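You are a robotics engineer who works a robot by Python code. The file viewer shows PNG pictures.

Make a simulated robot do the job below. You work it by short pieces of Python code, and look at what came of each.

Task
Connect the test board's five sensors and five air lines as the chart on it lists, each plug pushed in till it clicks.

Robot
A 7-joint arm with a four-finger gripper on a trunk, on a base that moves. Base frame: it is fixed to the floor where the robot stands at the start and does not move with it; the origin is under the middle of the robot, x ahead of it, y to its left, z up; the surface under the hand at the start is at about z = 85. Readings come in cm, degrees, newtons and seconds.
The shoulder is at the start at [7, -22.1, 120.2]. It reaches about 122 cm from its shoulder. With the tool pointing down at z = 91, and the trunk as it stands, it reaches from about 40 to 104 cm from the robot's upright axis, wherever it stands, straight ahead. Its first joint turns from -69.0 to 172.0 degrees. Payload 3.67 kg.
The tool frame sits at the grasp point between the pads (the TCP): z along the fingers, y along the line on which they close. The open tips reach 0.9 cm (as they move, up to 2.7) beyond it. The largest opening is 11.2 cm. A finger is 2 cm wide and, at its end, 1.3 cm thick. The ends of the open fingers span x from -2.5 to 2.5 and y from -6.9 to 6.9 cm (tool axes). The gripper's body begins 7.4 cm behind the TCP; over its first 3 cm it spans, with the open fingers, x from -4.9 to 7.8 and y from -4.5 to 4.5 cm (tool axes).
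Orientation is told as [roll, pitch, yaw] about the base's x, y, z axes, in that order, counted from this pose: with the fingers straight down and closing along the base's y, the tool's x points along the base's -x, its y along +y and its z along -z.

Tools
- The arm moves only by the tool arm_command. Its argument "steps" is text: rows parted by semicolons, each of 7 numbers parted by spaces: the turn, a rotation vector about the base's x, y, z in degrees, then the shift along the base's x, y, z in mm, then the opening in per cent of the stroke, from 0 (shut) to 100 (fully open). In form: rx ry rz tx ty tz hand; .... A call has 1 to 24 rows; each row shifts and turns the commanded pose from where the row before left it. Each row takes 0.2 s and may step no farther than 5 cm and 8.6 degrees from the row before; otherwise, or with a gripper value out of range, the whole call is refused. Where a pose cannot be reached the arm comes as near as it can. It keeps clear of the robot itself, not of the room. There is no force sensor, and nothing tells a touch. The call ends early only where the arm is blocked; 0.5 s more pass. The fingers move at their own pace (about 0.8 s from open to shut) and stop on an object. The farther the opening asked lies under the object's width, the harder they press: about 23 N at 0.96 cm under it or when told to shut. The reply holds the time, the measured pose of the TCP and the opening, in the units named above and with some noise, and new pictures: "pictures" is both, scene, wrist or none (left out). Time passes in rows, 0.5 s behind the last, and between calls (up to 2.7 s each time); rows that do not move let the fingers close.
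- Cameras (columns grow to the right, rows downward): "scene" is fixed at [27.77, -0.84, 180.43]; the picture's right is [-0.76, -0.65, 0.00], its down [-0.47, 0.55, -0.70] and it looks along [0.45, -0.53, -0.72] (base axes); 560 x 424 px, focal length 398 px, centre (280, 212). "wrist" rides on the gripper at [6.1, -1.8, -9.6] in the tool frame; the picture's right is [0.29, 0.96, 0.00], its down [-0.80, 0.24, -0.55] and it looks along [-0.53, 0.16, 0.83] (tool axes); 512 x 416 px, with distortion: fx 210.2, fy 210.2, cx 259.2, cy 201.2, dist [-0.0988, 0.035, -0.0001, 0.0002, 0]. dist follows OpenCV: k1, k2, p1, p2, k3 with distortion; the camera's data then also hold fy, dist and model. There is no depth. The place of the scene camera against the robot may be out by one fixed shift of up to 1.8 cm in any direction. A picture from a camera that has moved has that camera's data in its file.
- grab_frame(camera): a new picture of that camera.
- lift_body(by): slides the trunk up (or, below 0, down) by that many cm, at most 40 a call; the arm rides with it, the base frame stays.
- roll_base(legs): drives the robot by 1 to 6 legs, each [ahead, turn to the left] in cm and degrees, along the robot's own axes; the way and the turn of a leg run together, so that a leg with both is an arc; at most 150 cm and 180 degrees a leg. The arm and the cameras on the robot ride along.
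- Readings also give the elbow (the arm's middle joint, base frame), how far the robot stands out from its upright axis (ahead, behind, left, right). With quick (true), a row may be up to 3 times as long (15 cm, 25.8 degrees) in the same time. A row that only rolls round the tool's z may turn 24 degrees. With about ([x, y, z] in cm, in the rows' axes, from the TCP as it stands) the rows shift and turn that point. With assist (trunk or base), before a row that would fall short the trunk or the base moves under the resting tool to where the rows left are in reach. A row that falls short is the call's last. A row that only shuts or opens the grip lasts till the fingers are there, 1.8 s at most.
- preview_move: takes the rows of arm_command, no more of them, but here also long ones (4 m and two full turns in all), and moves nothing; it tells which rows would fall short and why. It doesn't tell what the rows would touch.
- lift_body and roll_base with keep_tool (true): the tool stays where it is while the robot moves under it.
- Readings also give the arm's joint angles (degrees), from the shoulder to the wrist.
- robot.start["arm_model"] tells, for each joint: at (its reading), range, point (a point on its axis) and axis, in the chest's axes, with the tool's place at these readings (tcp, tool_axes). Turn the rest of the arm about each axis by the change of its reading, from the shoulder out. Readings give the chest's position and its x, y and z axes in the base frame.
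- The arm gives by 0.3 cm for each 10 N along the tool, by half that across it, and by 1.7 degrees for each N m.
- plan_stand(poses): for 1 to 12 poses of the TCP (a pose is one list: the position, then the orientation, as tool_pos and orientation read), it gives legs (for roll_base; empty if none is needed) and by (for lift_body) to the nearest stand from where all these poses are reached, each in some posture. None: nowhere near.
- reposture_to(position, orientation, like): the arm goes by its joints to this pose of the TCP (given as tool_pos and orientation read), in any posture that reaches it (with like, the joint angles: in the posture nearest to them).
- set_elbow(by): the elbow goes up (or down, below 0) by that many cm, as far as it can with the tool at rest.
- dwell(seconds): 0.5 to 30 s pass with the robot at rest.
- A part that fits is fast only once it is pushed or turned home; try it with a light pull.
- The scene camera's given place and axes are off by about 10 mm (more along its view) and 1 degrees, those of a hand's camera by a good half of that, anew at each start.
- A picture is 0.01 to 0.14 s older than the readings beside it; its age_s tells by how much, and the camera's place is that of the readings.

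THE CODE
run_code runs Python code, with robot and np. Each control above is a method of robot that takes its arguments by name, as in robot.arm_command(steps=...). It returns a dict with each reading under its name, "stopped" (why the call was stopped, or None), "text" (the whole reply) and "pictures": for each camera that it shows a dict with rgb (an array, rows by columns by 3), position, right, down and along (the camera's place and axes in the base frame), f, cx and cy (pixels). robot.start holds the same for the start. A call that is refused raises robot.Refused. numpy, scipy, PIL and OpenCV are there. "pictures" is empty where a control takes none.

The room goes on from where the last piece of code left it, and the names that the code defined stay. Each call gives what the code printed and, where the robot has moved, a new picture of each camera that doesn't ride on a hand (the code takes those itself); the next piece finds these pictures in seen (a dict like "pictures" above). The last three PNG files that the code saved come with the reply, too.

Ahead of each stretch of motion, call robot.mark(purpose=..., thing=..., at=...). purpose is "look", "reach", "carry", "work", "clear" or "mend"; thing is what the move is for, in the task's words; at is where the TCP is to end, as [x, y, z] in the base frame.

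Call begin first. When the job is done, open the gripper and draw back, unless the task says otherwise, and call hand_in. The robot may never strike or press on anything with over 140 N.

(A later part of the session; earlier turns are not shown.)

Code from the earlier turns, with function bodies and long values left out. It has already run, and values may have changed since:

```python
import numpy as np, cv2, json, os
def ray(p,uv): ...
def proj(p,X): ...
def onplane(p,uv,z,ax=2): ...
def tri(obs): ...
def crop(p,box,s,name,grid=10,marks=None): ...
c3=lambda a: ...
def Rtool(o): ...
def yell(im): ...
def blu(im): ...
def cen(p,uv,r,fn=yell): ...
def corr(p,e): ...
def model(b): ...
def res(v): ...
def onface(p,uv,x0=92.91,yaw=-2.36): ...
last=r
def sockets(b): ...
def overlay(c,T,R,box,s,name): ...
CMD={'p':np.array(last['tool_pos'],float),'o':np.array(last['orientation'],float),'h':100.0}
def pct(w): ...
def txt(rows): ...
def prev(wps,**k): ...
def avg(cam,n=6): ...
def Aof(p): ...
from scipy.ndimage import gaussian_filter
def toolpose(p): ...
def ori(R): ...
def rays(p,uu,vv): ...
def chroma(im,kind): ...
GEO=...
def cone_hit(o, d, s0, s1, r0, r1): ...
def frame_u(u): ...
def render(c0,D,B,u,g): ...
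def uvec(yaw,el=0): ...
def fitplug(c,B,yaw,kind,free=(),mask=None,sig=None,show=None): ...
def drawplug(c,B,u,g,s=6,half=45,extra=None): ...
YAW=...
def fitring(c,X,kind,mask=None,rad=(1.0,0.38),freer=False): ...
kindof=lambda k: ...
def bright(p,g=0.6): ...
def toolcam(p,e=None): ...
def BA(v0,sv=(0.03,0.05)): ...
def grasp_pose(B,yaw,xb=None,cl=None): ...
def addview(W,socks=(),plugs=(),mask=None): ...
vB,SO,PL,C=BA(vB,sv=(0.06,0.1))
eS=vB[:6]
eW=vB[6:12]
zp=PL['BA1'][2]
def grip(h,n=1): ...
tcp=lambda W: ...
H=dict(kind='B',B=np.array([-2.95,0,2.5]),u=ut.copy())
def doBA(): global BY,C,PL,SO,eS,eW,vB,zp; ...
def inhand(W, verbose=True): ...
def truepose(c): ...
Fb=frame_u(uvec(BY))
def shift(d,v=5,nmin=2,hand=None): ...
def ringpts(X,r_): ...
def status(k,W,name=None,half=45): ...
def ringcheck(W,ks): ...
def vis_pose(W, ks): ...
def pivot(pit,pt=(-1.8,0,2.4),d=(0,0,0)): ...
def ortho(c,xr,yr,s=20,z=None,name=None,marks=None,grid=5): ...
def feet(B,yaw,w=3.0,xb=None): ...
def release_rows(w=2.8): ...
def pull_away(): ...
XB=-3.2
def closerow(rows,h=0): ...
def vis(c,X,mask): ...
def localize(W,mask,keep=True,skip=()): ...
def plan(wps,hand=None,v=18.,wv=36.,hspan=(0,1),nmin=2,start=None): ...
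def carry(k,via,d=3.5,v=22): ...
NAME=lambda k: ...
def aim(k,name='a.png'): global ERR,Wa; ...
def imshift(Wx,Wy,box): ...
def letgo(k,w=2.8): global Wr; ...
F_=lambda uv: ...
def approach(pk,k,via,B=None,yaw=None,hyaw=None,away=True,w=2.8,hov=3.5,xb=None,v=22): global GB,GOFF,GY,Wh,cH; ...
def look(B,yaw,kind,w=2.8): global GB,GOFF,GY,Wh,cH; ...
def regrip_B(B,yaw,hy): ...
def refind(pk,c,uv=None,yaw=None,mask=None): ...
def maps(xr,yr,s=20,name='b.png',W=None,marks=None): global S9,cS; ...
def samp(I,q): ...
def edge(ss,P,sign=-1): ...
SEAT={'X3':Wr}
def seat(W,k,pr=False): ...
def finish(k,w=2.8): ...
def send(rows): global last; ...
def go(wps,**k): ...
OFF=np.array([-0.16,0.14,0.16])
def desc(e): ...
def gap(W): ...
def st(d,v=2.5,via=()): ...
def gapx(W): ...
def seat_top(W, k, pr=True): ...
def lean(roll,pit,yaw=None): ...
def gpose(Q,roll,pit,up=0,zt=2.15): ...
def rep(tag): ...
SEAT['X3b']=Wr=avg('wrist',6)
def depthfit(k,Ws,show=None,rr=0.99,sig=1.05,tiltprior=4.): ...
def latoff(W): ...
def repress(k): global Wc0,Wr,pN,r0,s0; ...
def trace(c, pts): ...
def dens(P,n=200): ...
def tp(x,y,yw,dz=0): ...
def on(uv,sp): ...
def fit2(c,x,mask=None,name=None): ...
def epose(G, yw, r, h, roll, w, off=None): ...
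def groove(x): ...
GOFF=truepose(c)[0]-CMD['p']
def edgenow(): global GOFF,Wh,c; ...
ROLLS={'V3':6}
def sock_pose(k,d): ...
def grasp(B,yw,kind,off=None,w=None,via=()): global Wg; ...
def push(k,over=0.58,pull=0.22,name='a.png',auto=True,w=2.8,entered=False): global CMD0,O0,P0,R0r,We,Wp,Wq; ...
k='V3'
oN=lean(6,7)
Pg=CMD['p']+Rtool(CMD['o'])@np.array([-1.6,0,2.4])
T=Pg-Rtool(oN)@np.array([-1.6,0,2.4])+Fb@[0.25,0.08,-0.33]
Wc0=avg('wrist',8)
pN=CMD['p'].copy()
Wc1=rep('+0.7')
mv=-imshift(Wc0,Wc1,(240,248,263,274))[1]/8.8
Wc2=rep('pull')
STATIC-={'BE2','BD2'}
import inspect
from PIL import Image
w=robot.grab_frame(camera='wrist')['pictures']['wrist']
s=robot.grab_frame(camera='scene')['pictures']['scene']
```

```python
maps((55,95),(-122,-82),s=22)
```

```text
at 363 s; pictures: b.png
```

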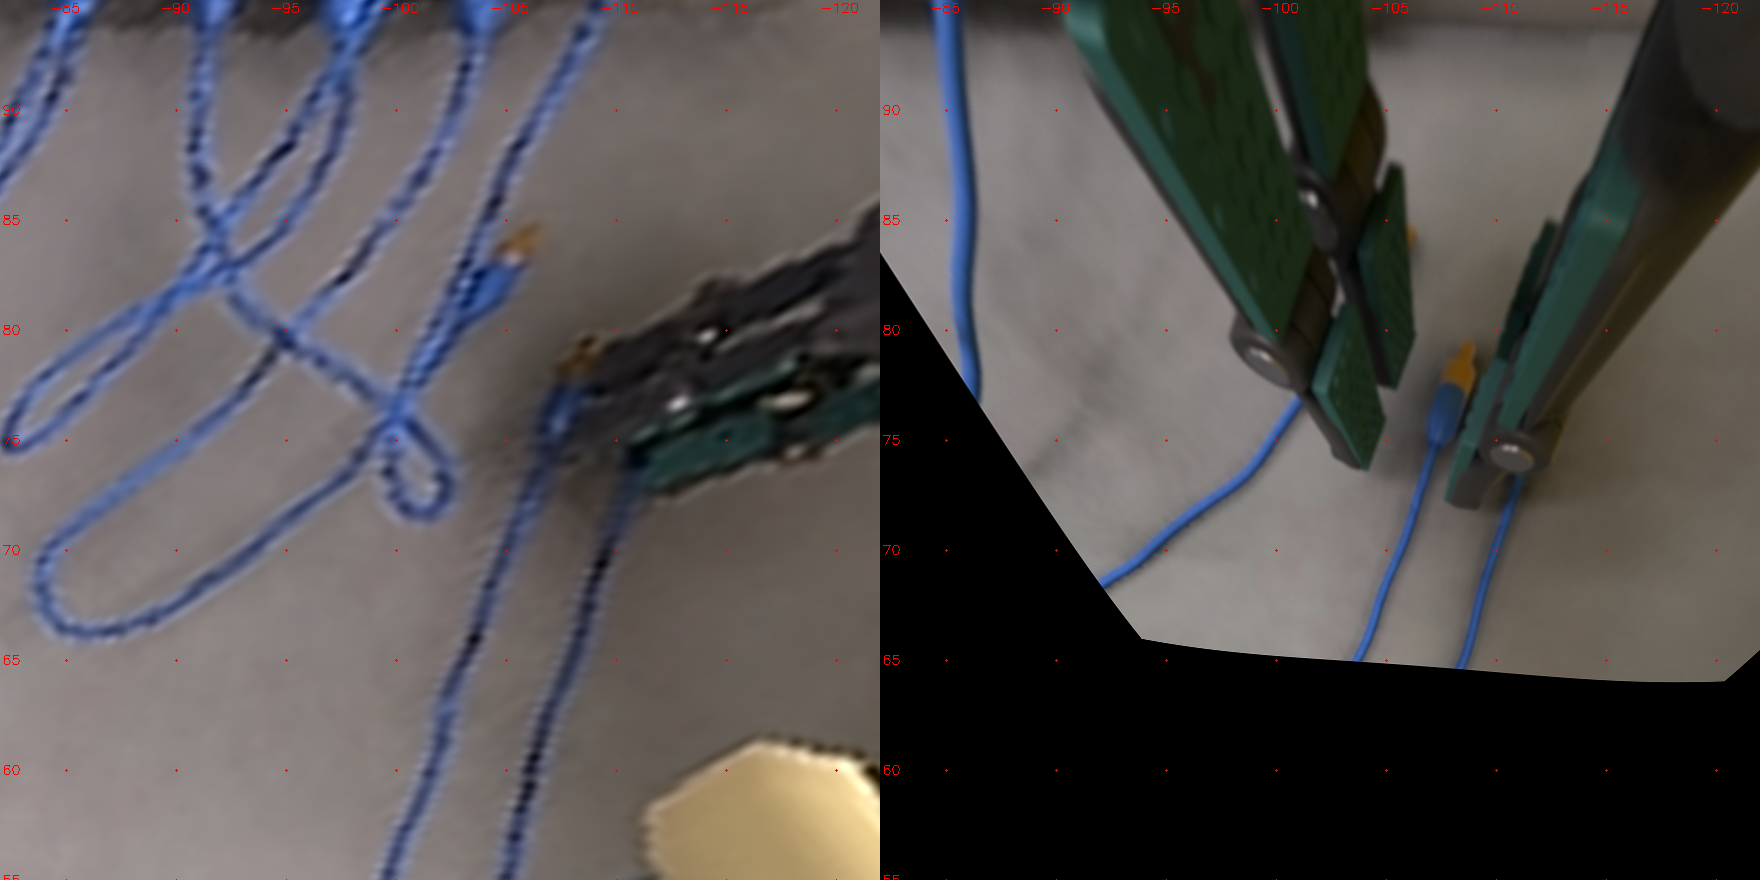

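```python
M=GB-1.15*uvec(GY); yw=-20
grasp(M+1.15*uvec(yw),yw,'B',off=GOFF)
carry('V4',[(np.array([75.5,-105.8,92.0]),np.array([0,-4.5,-15.])),(np.array([79.5,-102.3,95.0]),np.array([0,-5.2,-6.]))])
aim('V4','c.png')
```

```text
t 363.8 pos [73.98, -106.88, 88.02] err [0.04 0.1  0.38] ori [0.1, -4.2, -20.2] w 2.84 q [136.7, 99.7, 41.1, 93.6, -99.8, -83.9, 19.1]
height error 0.08
t 364.3 pos [73.86, -106.8, 87.93] err [-0.08  0.18  0.29] ori [0.0, -4.0, -20.4] w 1.39 q [136.7, 99.7, 41.0, 93.5, -99.8, -83.7, 19.1]
at grip 0.01
edge shift along axis 0.231 step 0.94
t 366.6 pos [82.54, -100.79, 95.35] err [ 0.01 -0.   -0.05] ori [-0.2, -5.4, -2.3] w 1.39 q [136.3, 86.9, 39.3, 91.0, -89.6, -80.3, 7.0]
marks ['V4'] rms 0.21 fix [-0.04  0.13 -0.02] true-CMD [0.03 0.11 0.07] [-0.19  0.24  0.01]
edge shift along axis 0.224 step 0.83
ring fit [-0.   -0.01  0.01] 4.0 socket - tip [3.09 0.02 0.12]
at 367 s; pictures: scene, c.png
```

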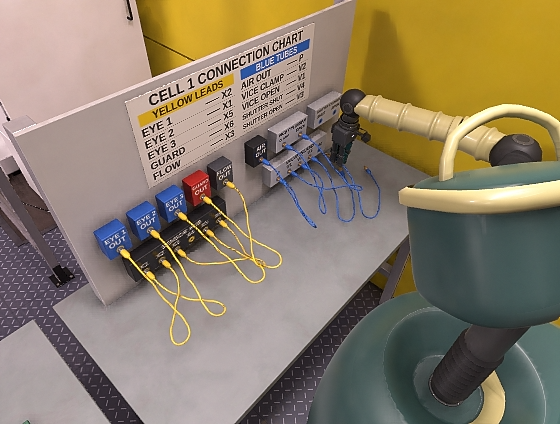

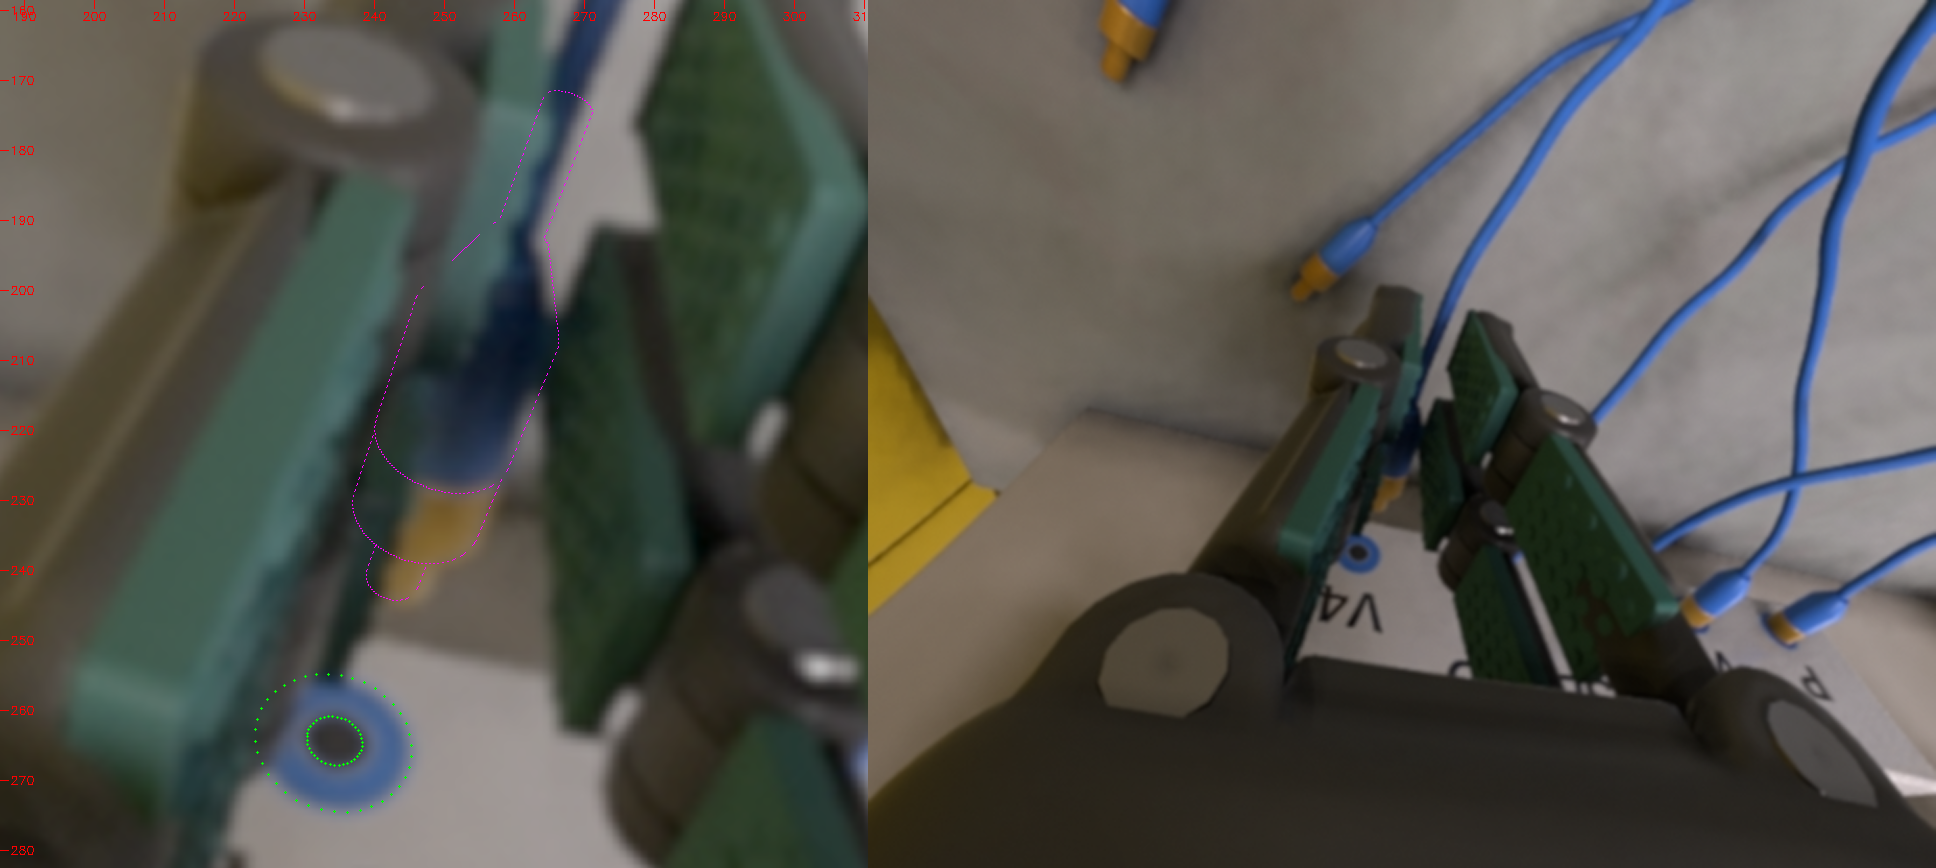

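```python
def edge_world(c,B,yaw,kind='B'):
    u=uvec(yaw);top=np.array([0,0,1.]);side=np.cross(top,u)*-1
    ss=np.linspace(-0.9,0.8,69);I=chroma(c['rgb'],kind);P=[]
    for a in np.radians([0,10,20,30]):
        q=proj(c,B+np.outer(ss,u)+0.7*(np.cos(a)*top+np.sin(a)*side)).astype(np.float32)
        P.append(cv2.remap(I,q[:,0:1],q[:,1:2],cv2.INTER_LINEAR).ravel())
    P=np.mean(P,0);gr=-np.gradient(gaussian_filter(P,1.5));i=np.argmax(gr);w=np.clip(gr-0.4*gr[i],0,None)*(np.abs(ss-ss[i])<0.35);return (w*ss).sum()/w.sum()
Bg=M+1.15*uvec(-20)
print('hover edge',edge_world(cH,Bg,-20),'grip edge',edge_world(corr(Wg,eW),Bg,-20))
print(truepose(cH)[0],truepose(corr(Wg,eW))[0],grasp_pose(Bg,-20)[0])
S9=avg('scene');cS=corr(S9,eS)
a=crop(S9['rgb'],(310,120,400,230),9,None)
o=drawplug(cH,Bg,uvec(-20),GEO['B'],s=10,half=45)
Image.fromarray(np.hstack([cv2.resize(np.asarray(a),(736,900)),cv2.resize(o,(900,900))])).save('a.png')
```

```text
hover edge 0.17134065173555665 grip edge 0.2159781555762039
[  73.79381375 -106.73409459   91.55568144] [  73.88022987 -106.6402008    87.89406264] [  73.77427837 -106.80451126   87.88559693]
at 367 s; pictures: a.png
```

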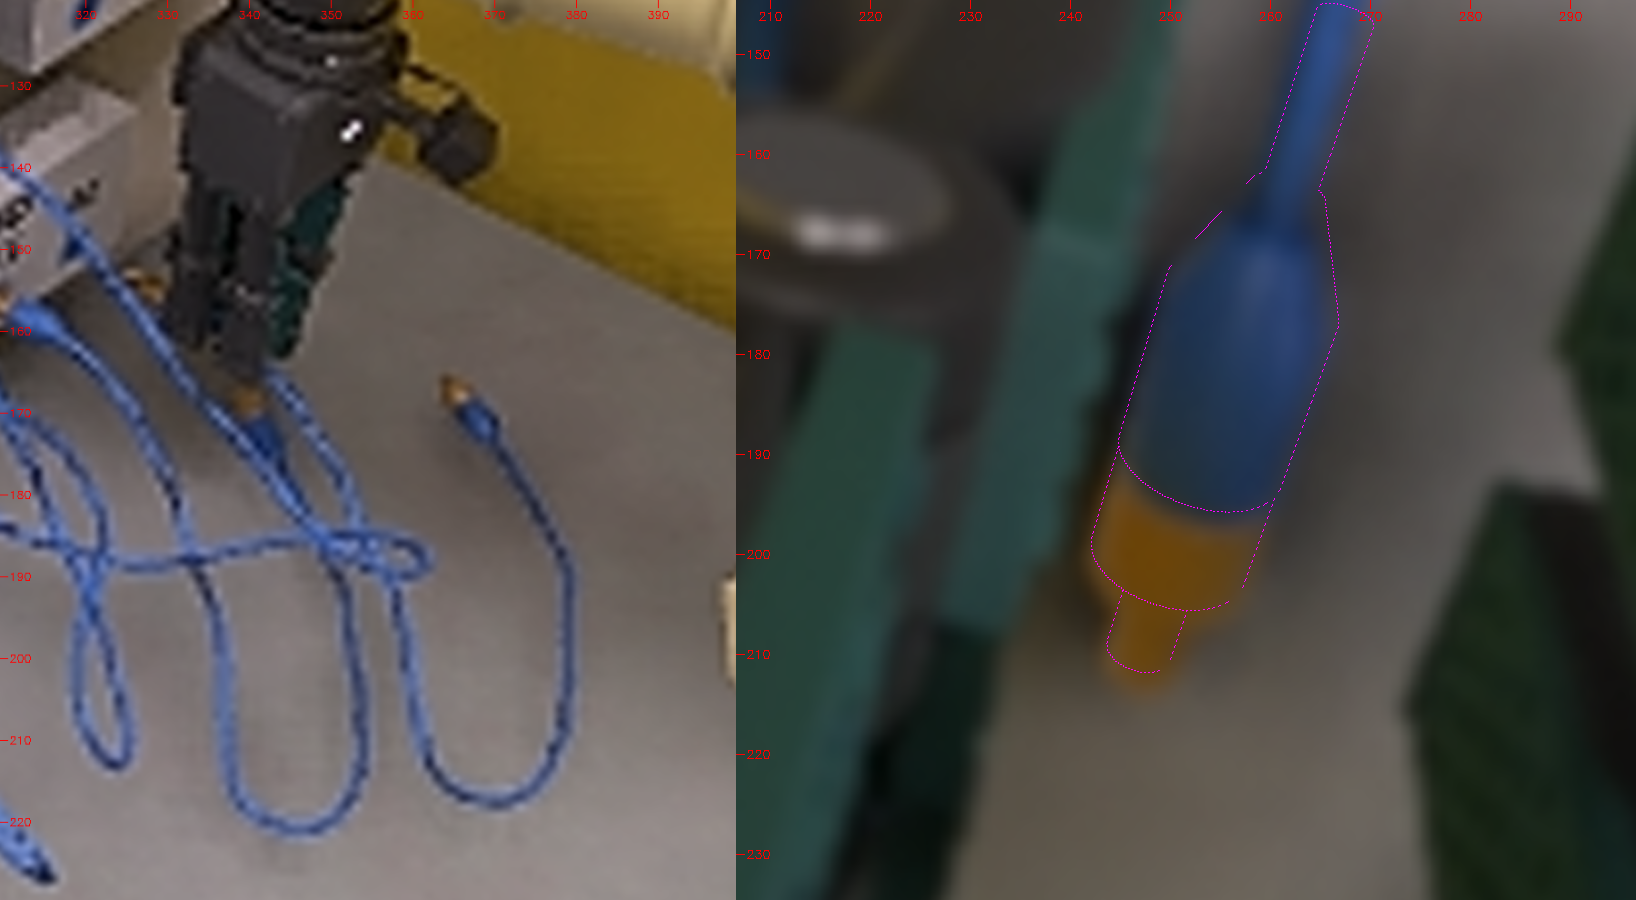

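```python
ok=push('V4')
if ok:
    SEAT['V4']=Wr
    try: seat(Wr,'V4')
    except Exception as e: print('seat failed',e)
    print('gap',gapx(Wr))
maps((55,95),(-122,-82),s=22)
```

```text
t 368.0 pos [85.81, -100.98, 95.57] err [-0.23 -0.04  0.06] ori [-0.2, -5.2, -2.5] w 1.39 q [133.8, 81.1, 37.8, 86.9, -85.3, -76.6, 6.7]
entry: depth 0.19 gap 20.57 slid -0.01
t 368.9 pos [86.68, -100.97, 95.55] err [-0.6   0.01  0.04] ori [-0.1, -5.4, -2.5] w 1.39 q [132.8, 79.6, 37.5, 85.4, -83.8, -75.2, 6.1]
pin depth 1.02 lag [ 0.61  0.01 -0.08] slid -0.03 gap 14.31
t 369.8 pos [86.7, -100.99, 95.54] err [ 0.17 -0.03  0.03] ori [0.0, -5.7, -2.2] w 1.39 q [133.5, 80.3, 37.5, 86.1, -84.4, -75.6, 6.2]
under pull: hand moved [ 0.02 -0.02 -0.01] plug slid -0.03 face moved px [ 0.11 -0.3 ] gap 13.56
t 371.5 pos [86.24, -100.8, 95.65] err [-0.29  0.16  0.14] ori [-0.4, -5.3, -2.3] w 2.81 q [133.6, 80.5, 37.4, 86.0, -84.5, -75.9, 6.0]
spring back [-0.47  0.17  0.11]
on release face moved px [-1.58  2.91]
HOLDS
V4 body edge from face 1.12 [1.13 1.12 1.12 1.11 1.1 ] ring inner edge 0.64 view slope 0.94
gap 15.48
at 371 s; pictures: scene, a.png, b.png
```

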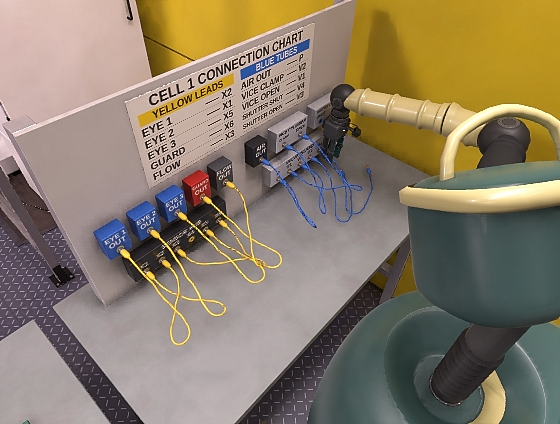

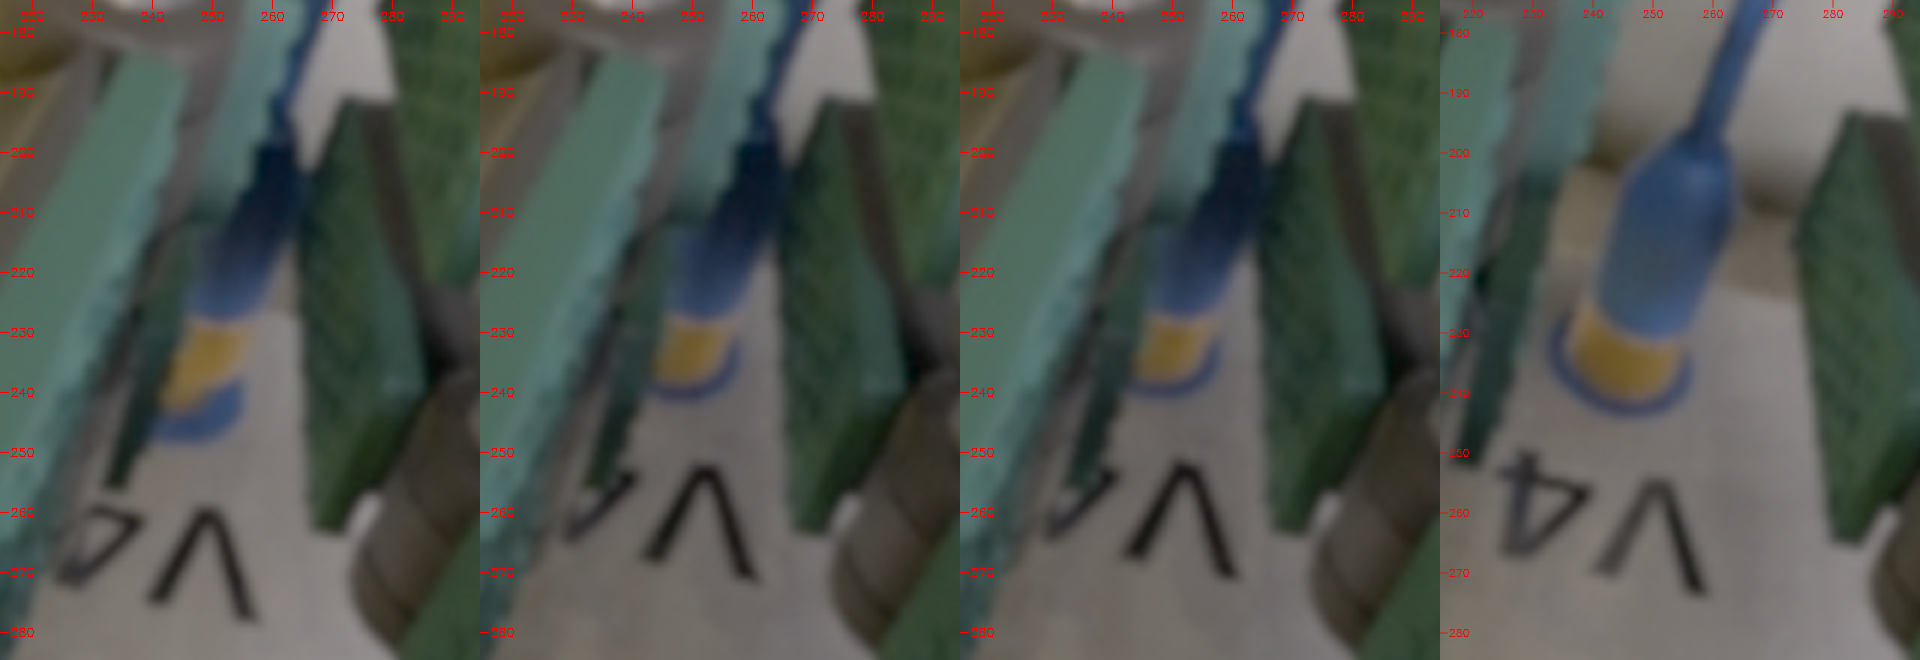

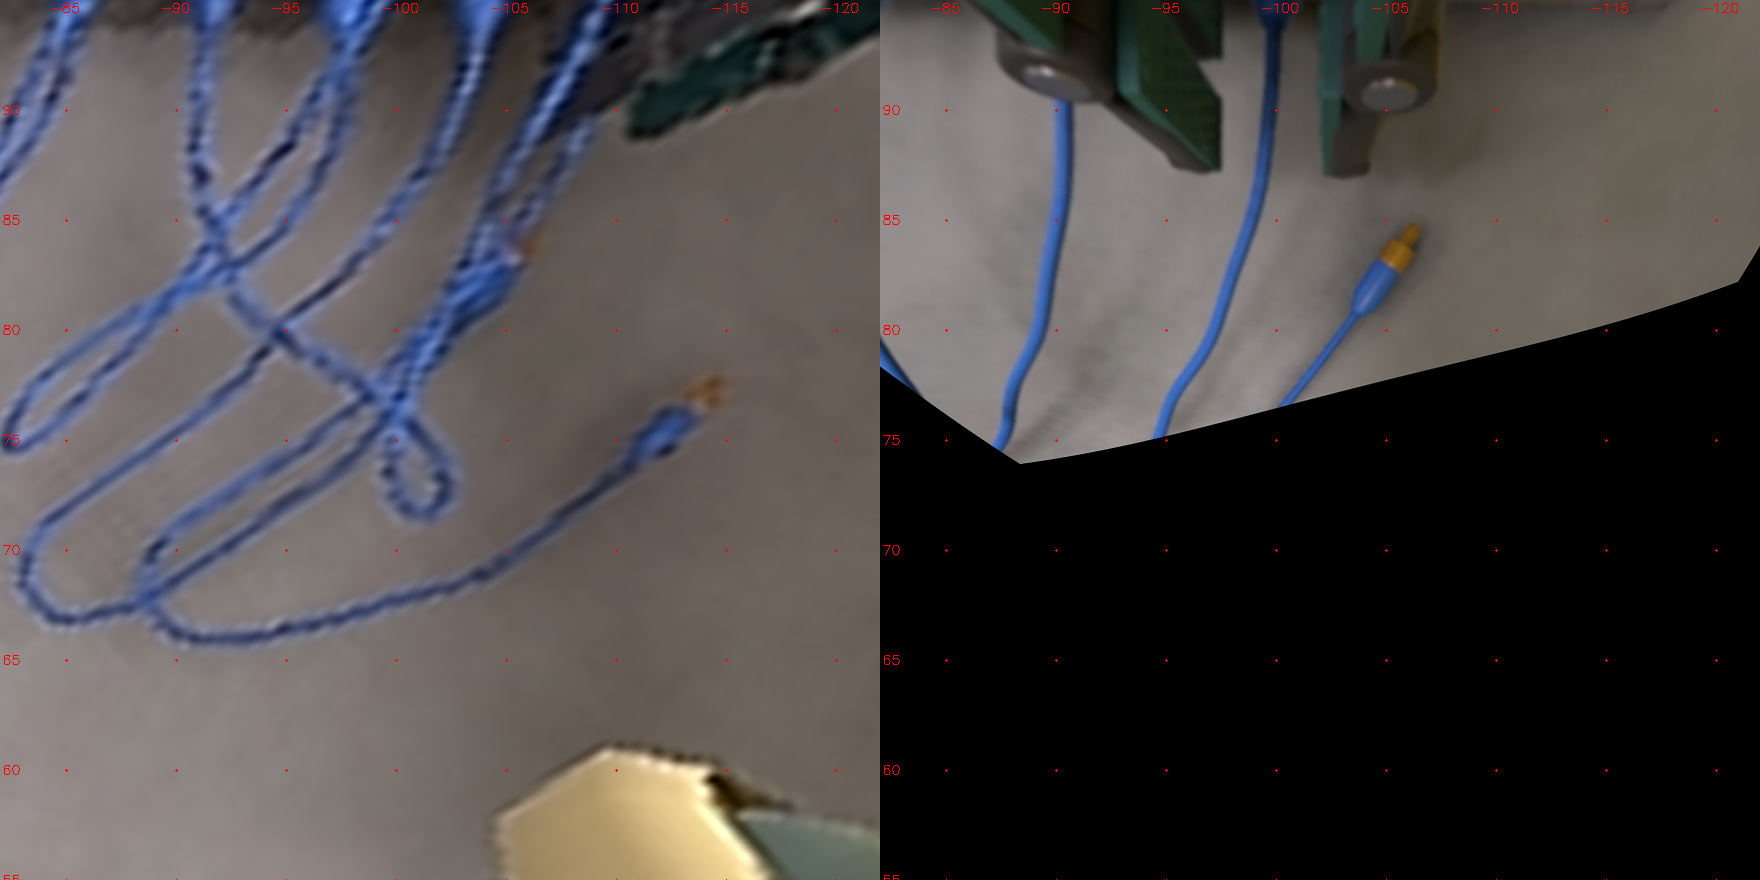

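```python
PL['BE2']=np.array([75.4,-112.3,zp]);YAW['BE2']=-52
B,yw=refind('BE2',cS)
sh=[];B2,y2,e,_=fitplug(cS,B,yw,'B',show=sh);print(B2,y2,e)
o=drawplug(*sh[0],s=16,half=24)
Image.fromarray(o).save('a.png')
cW=corr(avg('wrist',4),eW)
PL['BD2']=np.array([81.8,-104.4,zp]);YAW['BD2']=-36
print(refind('BD2',cW))
T,o,_=grasp_pose(B,yw);print(T,o)
rows=plan([pull_away(),(np.array([79.5,-107,98.]),np.array([0,-4.5,-28.])),(T+[0,0,3.5]-OFF,o),(T-OFF,o)],v=22,wv=45)
print(len(rows),robot.preview_move(steps=txt(rows))['text'][:600])
```

```text
BE2 [  75.84 -112.67   85.61] -47.2 0.076
[  75.86003013 -112.75862072   85.60773409] -48.45988644076971 0.0761459616450286
BD2 [  82.8  -104.99   85.61] -34.5 0.056
(array([  82.7955961 , -104.9899271 ,   85.60773409]), np.float64(-34.52629767175252))
[  73.55272773 -110.20459333   87.88559693] [  0.          -4.         -47.15498542]
10 every row is in reach
at 371 s; pictures: scene, a.png
```

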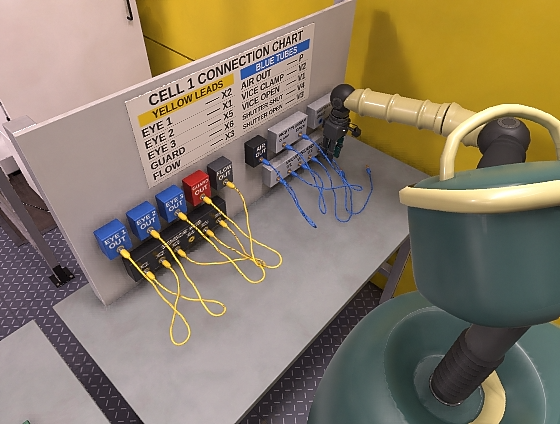

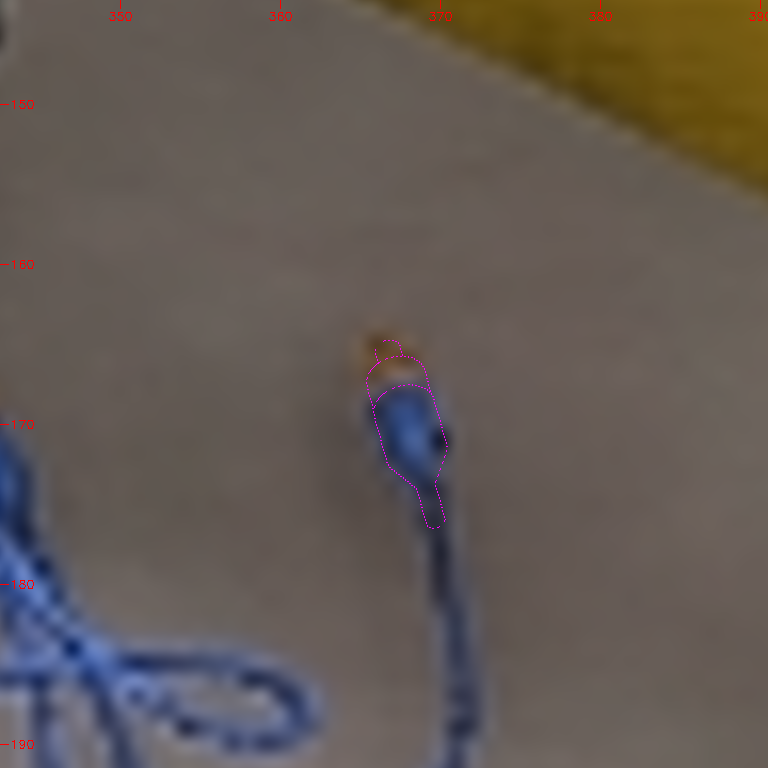

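```python
approach('BE2','SHUT',[(np.array([79.5,-106.5,97.8]),np.array([0,-4.5,-27.]))],B=B2,yaw=-49)
```

```text
t 374.5 pos [73.66, -110.16, 91.27] err [-0.15  0.2   0.04] ori [-0.1, -4.1, -49.2] w 2.81 q [140.3, 99.6, 42.5, 91.3, -101.9, -89.5, 45.4]
no landmarks
plug [  75.88 -112.97   85.61] moved [ 0.02 -0.21  0.  ] yaw -45.9 fit 0.093 GOFF [-0.19  0.18  0.2 ]
at 375 s; pictures: scene, b.png
```

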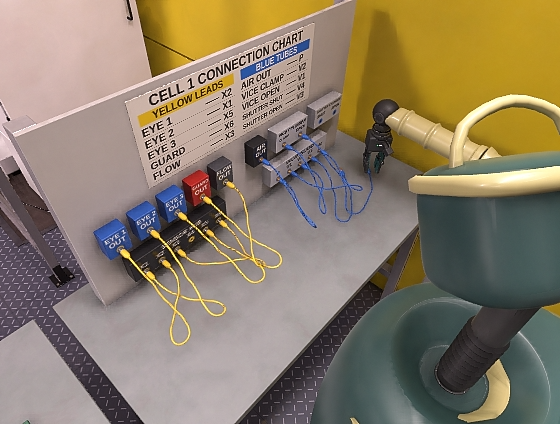

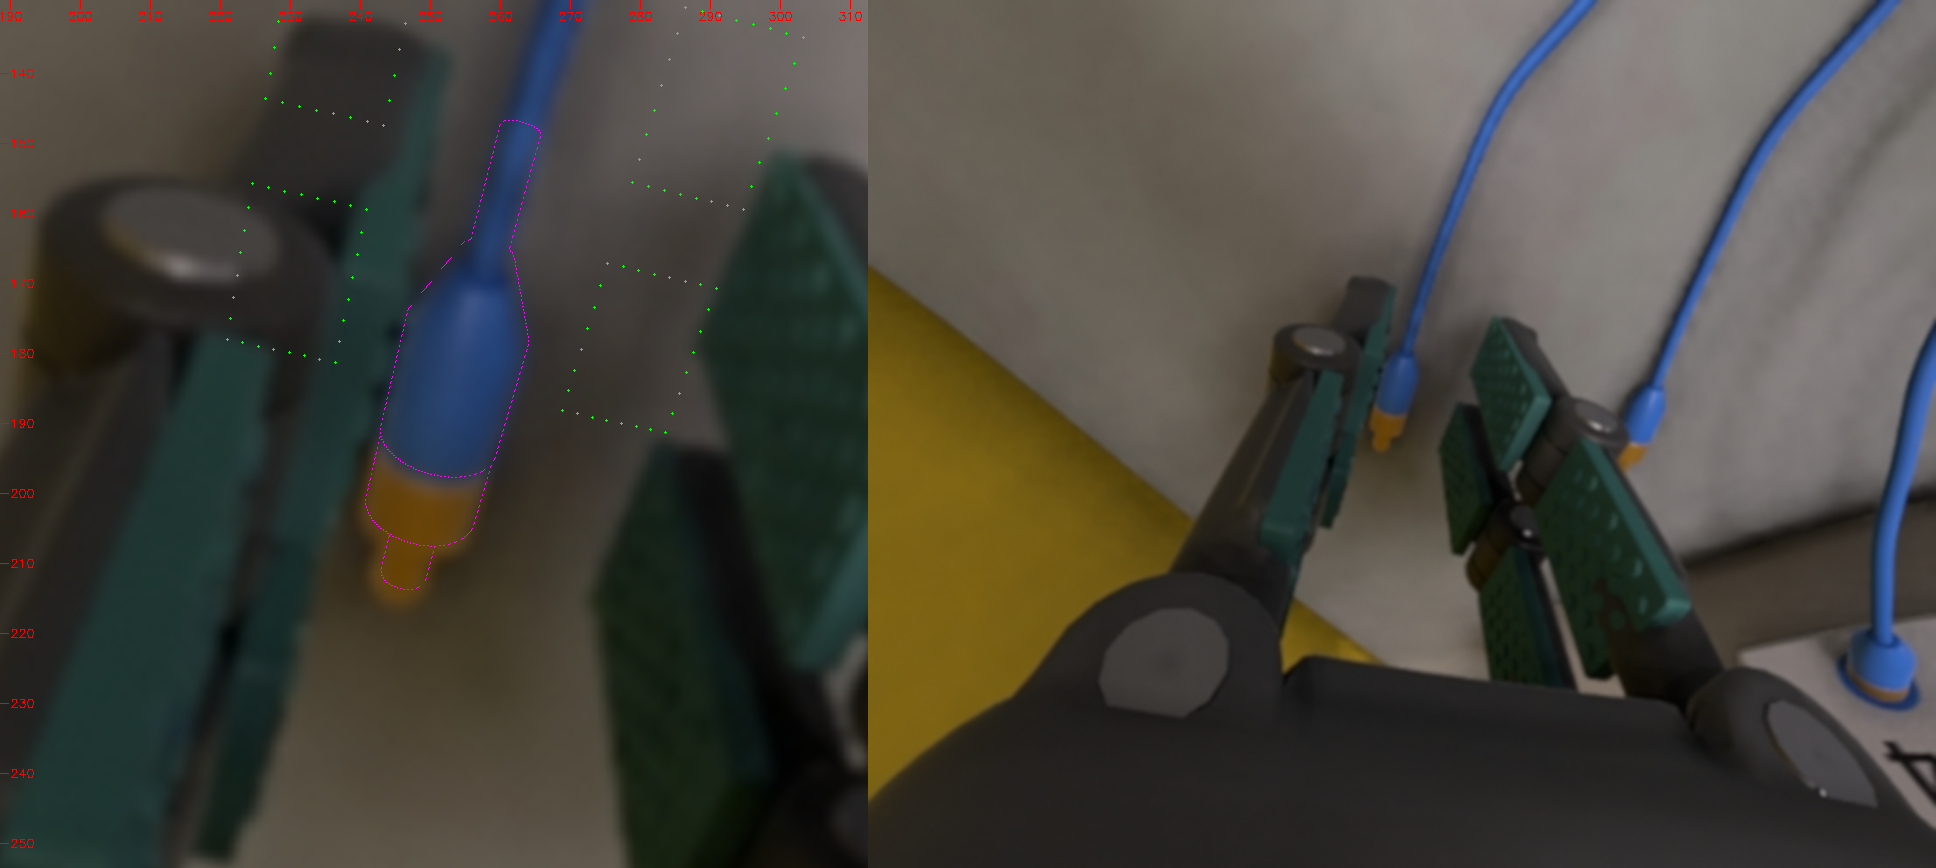

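```python
M=GB-1.0*uvec(GY);yw=-48.5;Bg=M+1.0*uvec(yw)
d=edge_world(cH,Bg-np.r_[(GOFF-(truepose(cH)[0]-CMD['p']))[:2],0],yw);print('edge',d)
Bg=Bg+(d+0.03)*uvec(yw)
grasp(Bg,yw,'B',off=GOFF)
carry('SHUT',[(np.array([74.3,-109.3,94.5]),np.array([0,-4,-40.])),(np.array([77.8,-104.0,104.0]),np.array([0,-4,-17.]))])
aim('SHUT','c.png')
```

```text
edge 0.1754813745927893
t 375.6 pos [73.91, -110.65, 88.03] err [-0.04  0.16  0.34] ori [-0.1, -4.2, -48.8] w 2.81 q [138.8, 98.8, 39.3, 89.5, -101.1, -84.7, 44.6]
height error 0.1
t 376.2 pos [73.9, -110.71, 87.92] err [-0.05  0.1   0.23] ori [-0.2, -3.9, -49.0] w 1.37 q [138.8, 98.6, 39.0, 89.2, -100.7, -84.6, 44.6]
at grip 0.06
edge shift along axis -0.068 step 1.08
t 378.7 pos [82.7, -99.0, 108.85] err [0.07 0.61 0.27] ori [-0.2, -4.2, -2.6] w 1.37 q [141.4, 84.6, 47.0, 91.0, -87.3, -94.1, 8.9]
marks ['SOPEN'] rms 0.24 fix [-0.02  0.25 -0.03] true-CMD [0.   0.67 0.29] [-0.1  -0.17 -0.32]
edge shift along axis -0.051 step 0.8
ring fit [ 0.    0.06 -0.  ] 3.3 socket - tip [ 3.4  -0.44 -0.15]
at 379 s; pictures: scene, c.png
```

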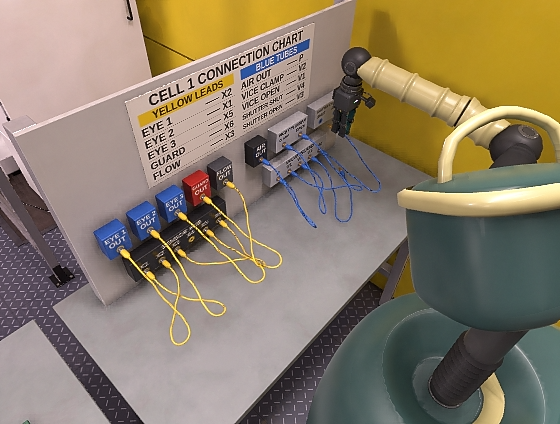

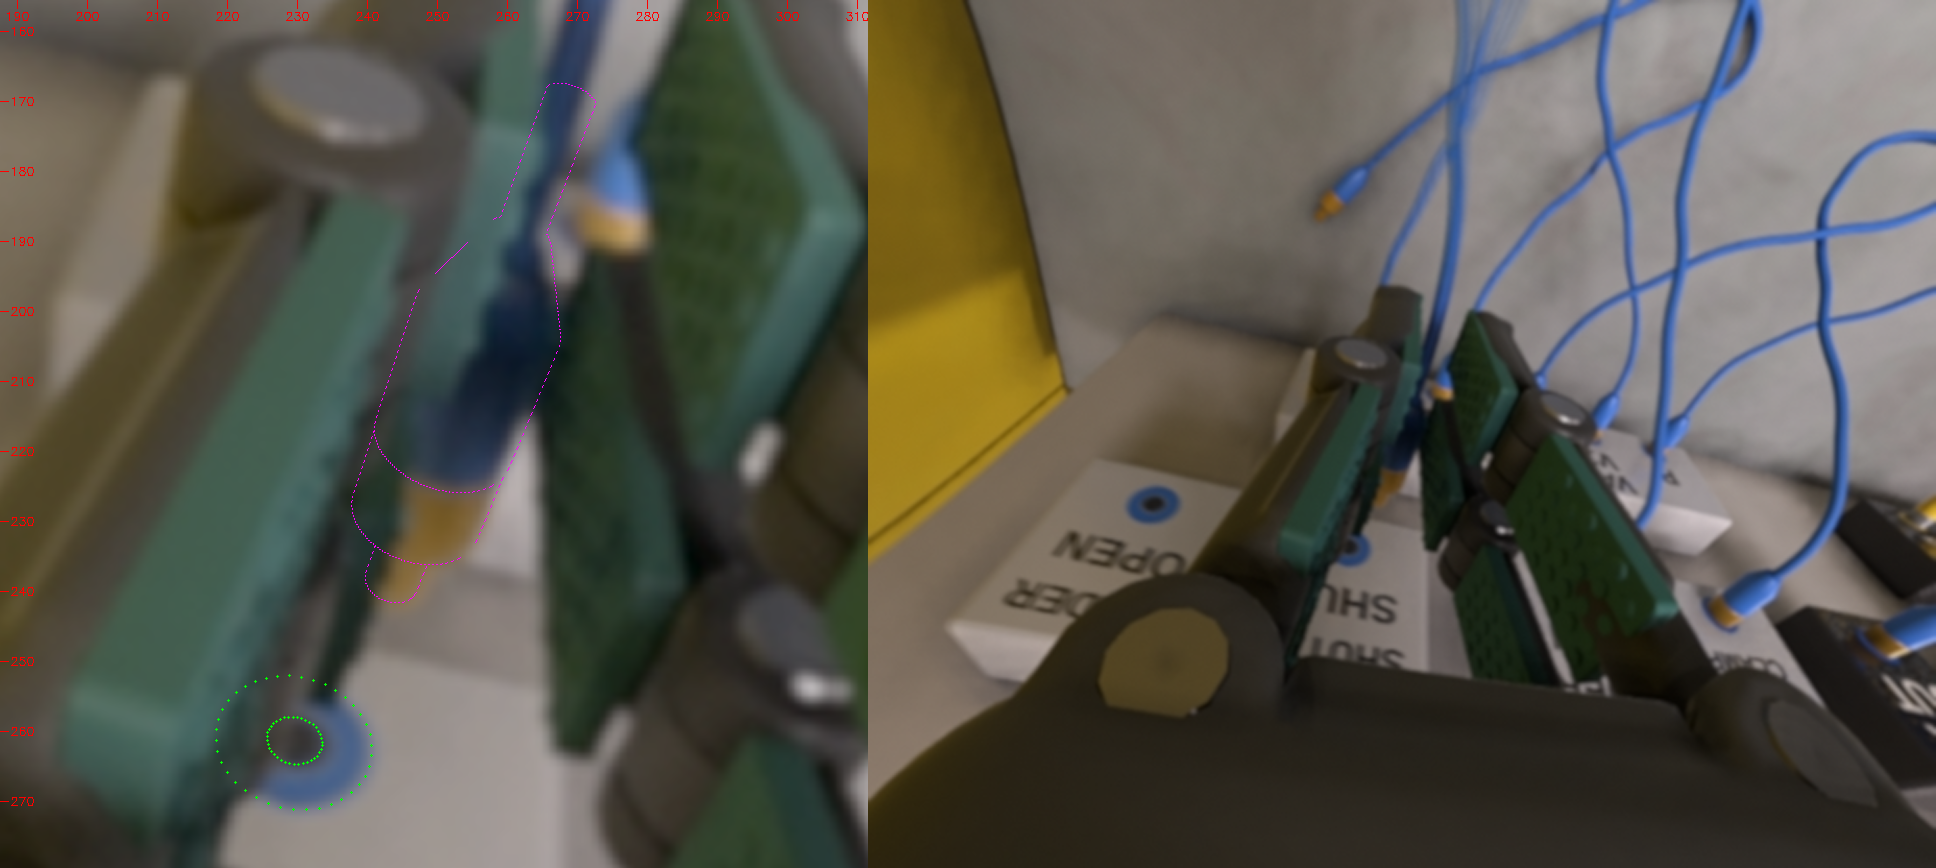

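```python
aim('SHUT','c.png')
print(truepose(Wa)[0]-CMD['p'])
r=robot.grab_frame(camera='wrist');print(r['text'][:400])
```

```text
marks ['SOPEN'] rms 0.23 fix [-0.02  0.17 -0.07] true-CMD [0.01 0.35 0.11] [ 0.02 -0.12 -0.41]
edge shift along axis -0.053 step 0.79
ring fit [0.   0.02 0.01] 3.9 socket - tip [ 3.39 -0.16  0.04]
[-0.1563413   0.46397887  0.45574511]
taken
at 379 s; pictures: c.png
```

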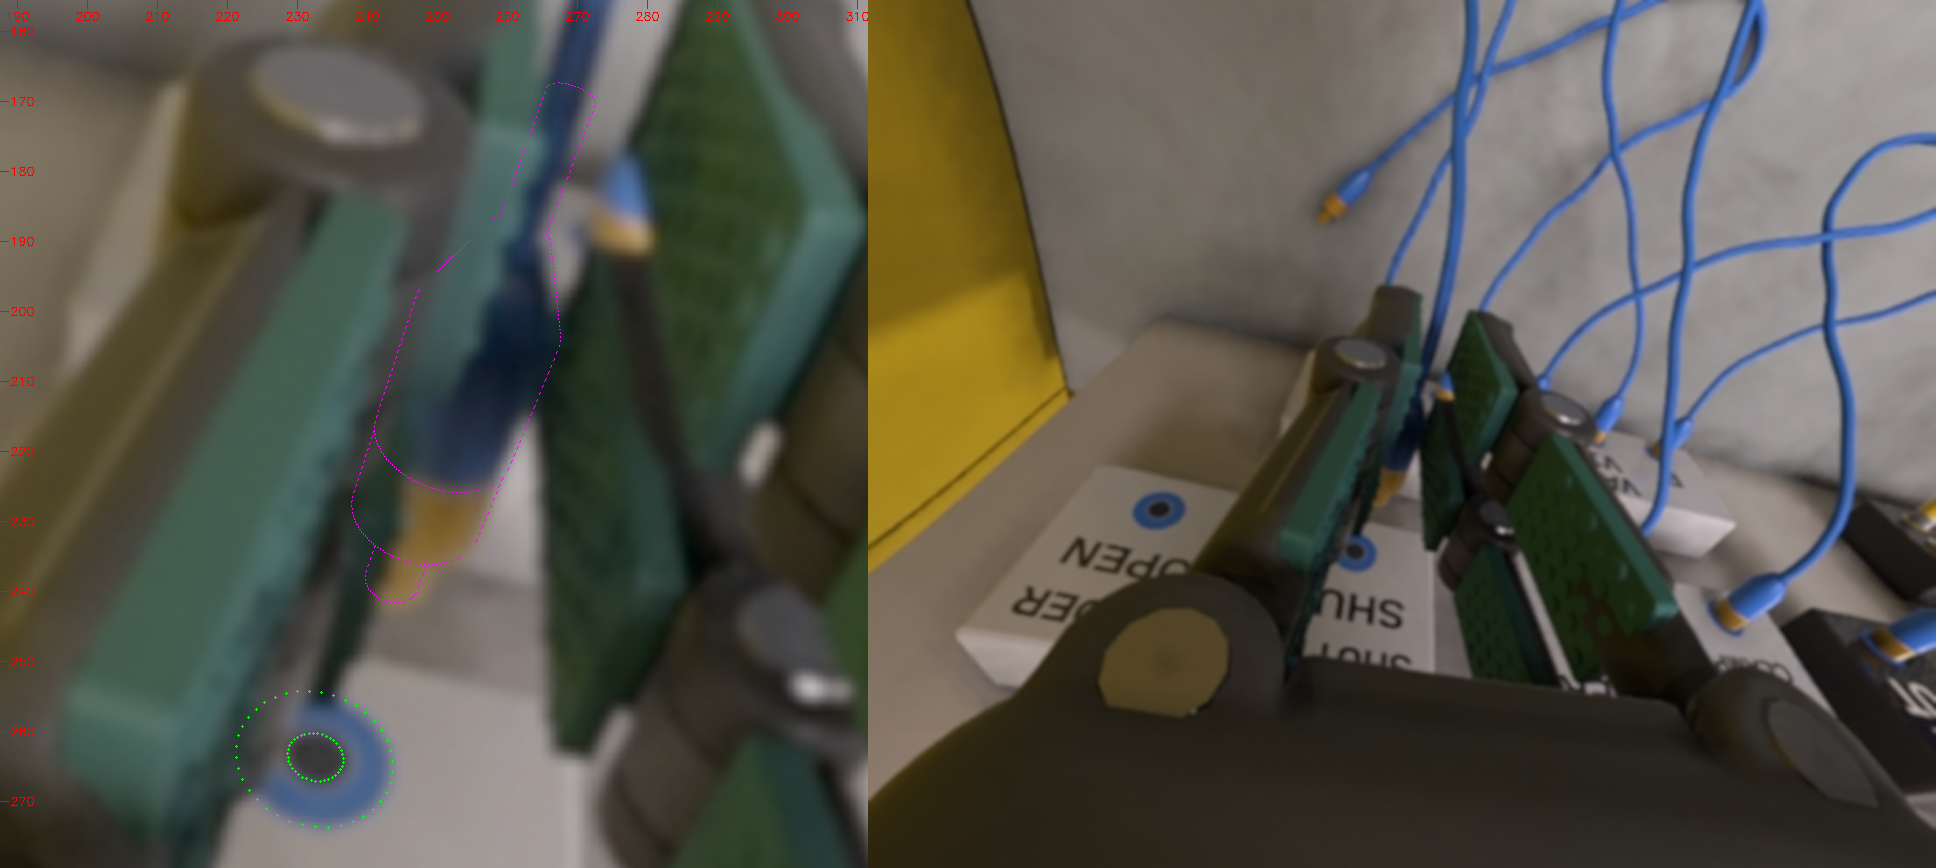

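```python
last=robot.dwell(seconds=0.8)
print(np.array(last['tool_pos'])-CMD['p'],last['orientation'])
aim('SHUT','c.png')
```

```text
[-0.00444863  0.22627238  0.05742151] [-0.1, -4.2, -2.6]
marks ['SOPEN'] rms 0.24 fix [-0.03  0.16 -0.08] true-CMD [-0.    0.34  0.12] [-0.   -0.14 -0.41]
edge shift along axis -0.052 step 0.79
ring fit [0.   0.03 0.01] 4.0 socket - tip [ 3.4  -0.14  0.04]
at 380 s; pictures: scene, c.png
```

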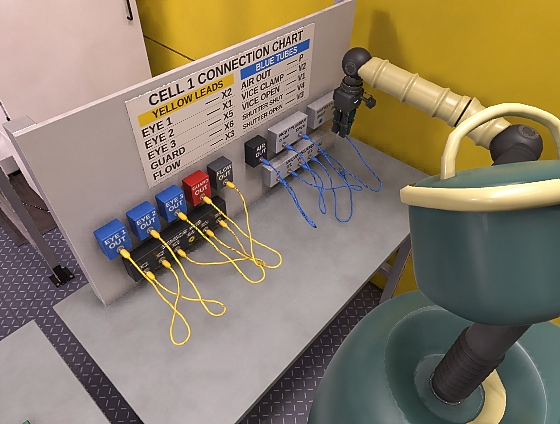

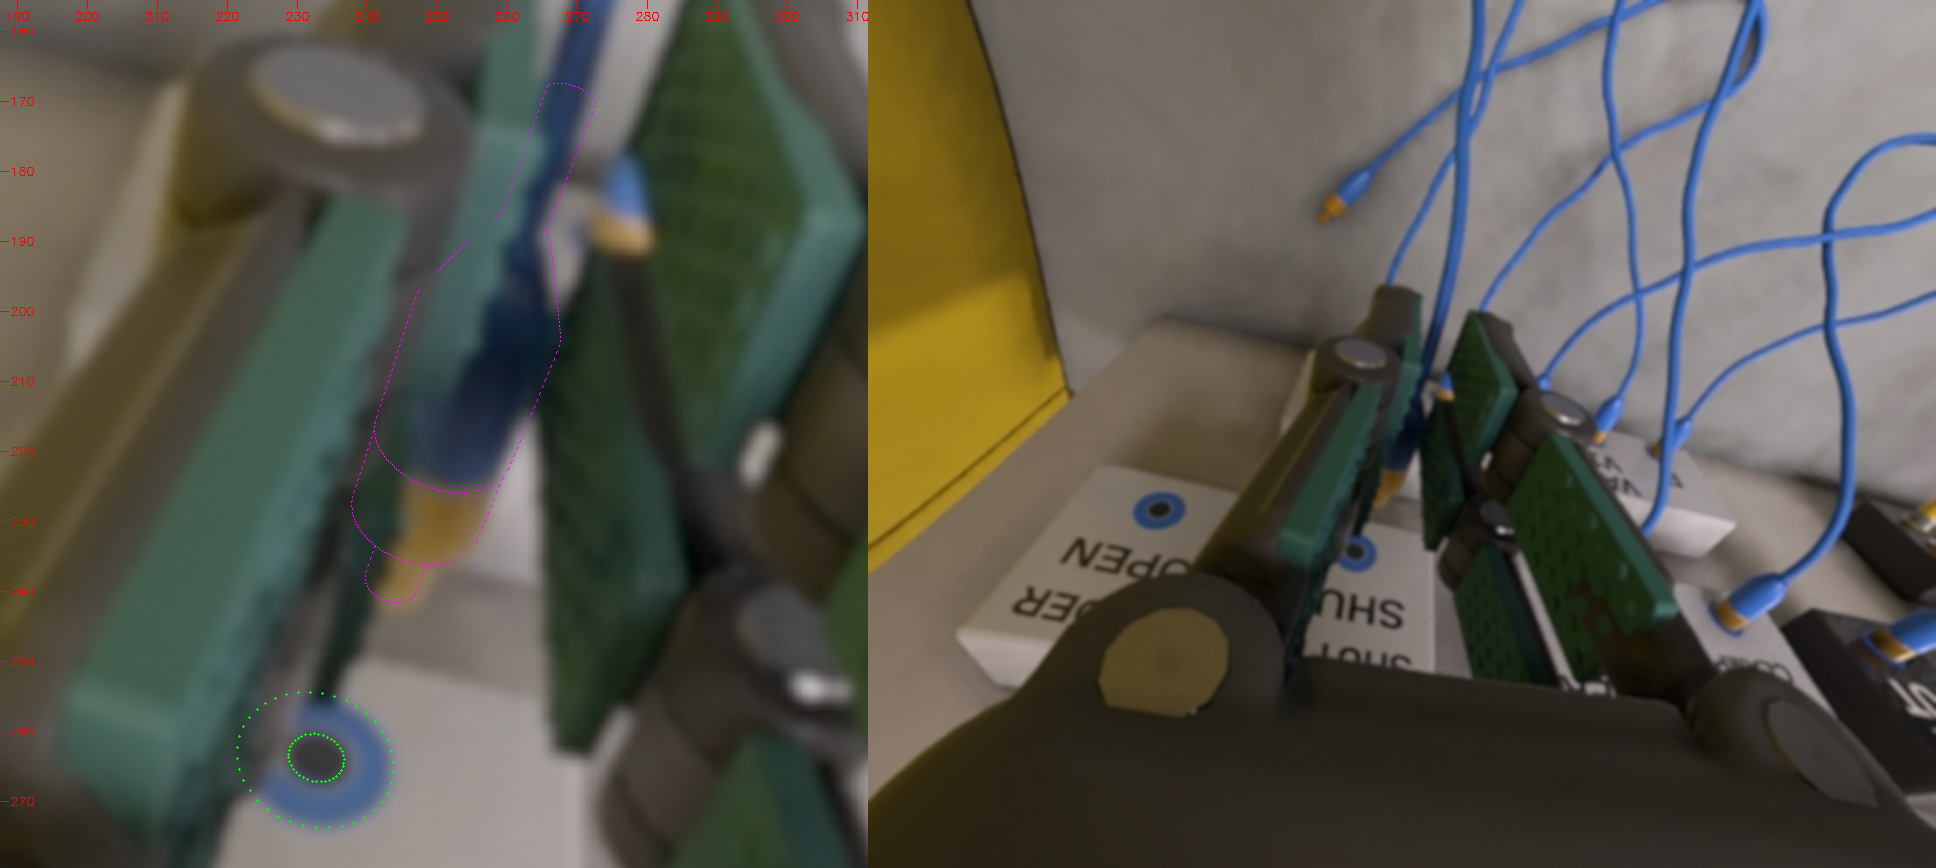

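```python
ok=push('SHUT')
if ok:
    SEAT['SHUT']=Wr
    try: seat(Wr,'SHUT')
    except Exception as e: print('seat failed',e)
    print('gap',gapx(Wr))
maps((55,95),(-122,-82),s=22)
```

```text
t 381.8 pos [86.2, -99.65, 108.79] err [-0.24  0.28  0.16] ori [-0.2, -4.2, -2.4] w 1.37 q [138.8, 79.5, 45.5, 85.7, -84.0, -90.3, 7.0]
entry: depth 0.18 gap 21.22 slid -0.03
t 382.6 pos [87.23, -99.68, 108.59] err [-0.45  0.3  -0.04] ori [-0.3, -4.0, -2.7] w 1.37 q [137.8, 78.0, 45.1, 84.3, -83.0, -89.4, 7.0]
pin depth 1.19 lag [ 0.45 -0.05  0.09] slid -0.02 gap 14.7
t 383.6 pos [87.22, -99.72, 108.55] err [ 0.24  0.23 -0.08] ori [-0.3, -4.2, -2.3] w 1.37 q [138.5, 78.6, 45.1, 85.0, -83.6, -89.5, 7.0]
under pull: hand moved [-0.01 -0.04 -0.04] plug slid -0.01 face moved px [-0.04  0.33] gap 15.0
t 385.3 pos [86.74, -99.98, 108.69] err [-0.24 -0.03  0.06] ori [-0.2, -3.7, -2.4] w 2.78 q [138.3, 78.6, 44.9, 84.0, -83.1, -89.9, 6.0]
spring back [-0.47 -0.28  0.14]
on release face moved px [1.74 3.63]
HOLDS
SHUT body edge from face 1.10 [1.12 1.11 1.1  1.1  1.09] ring inner edge 0.63 view slope 1.02
gap 14.55
at 385 s; pictures: scene, a.png, b.png
```

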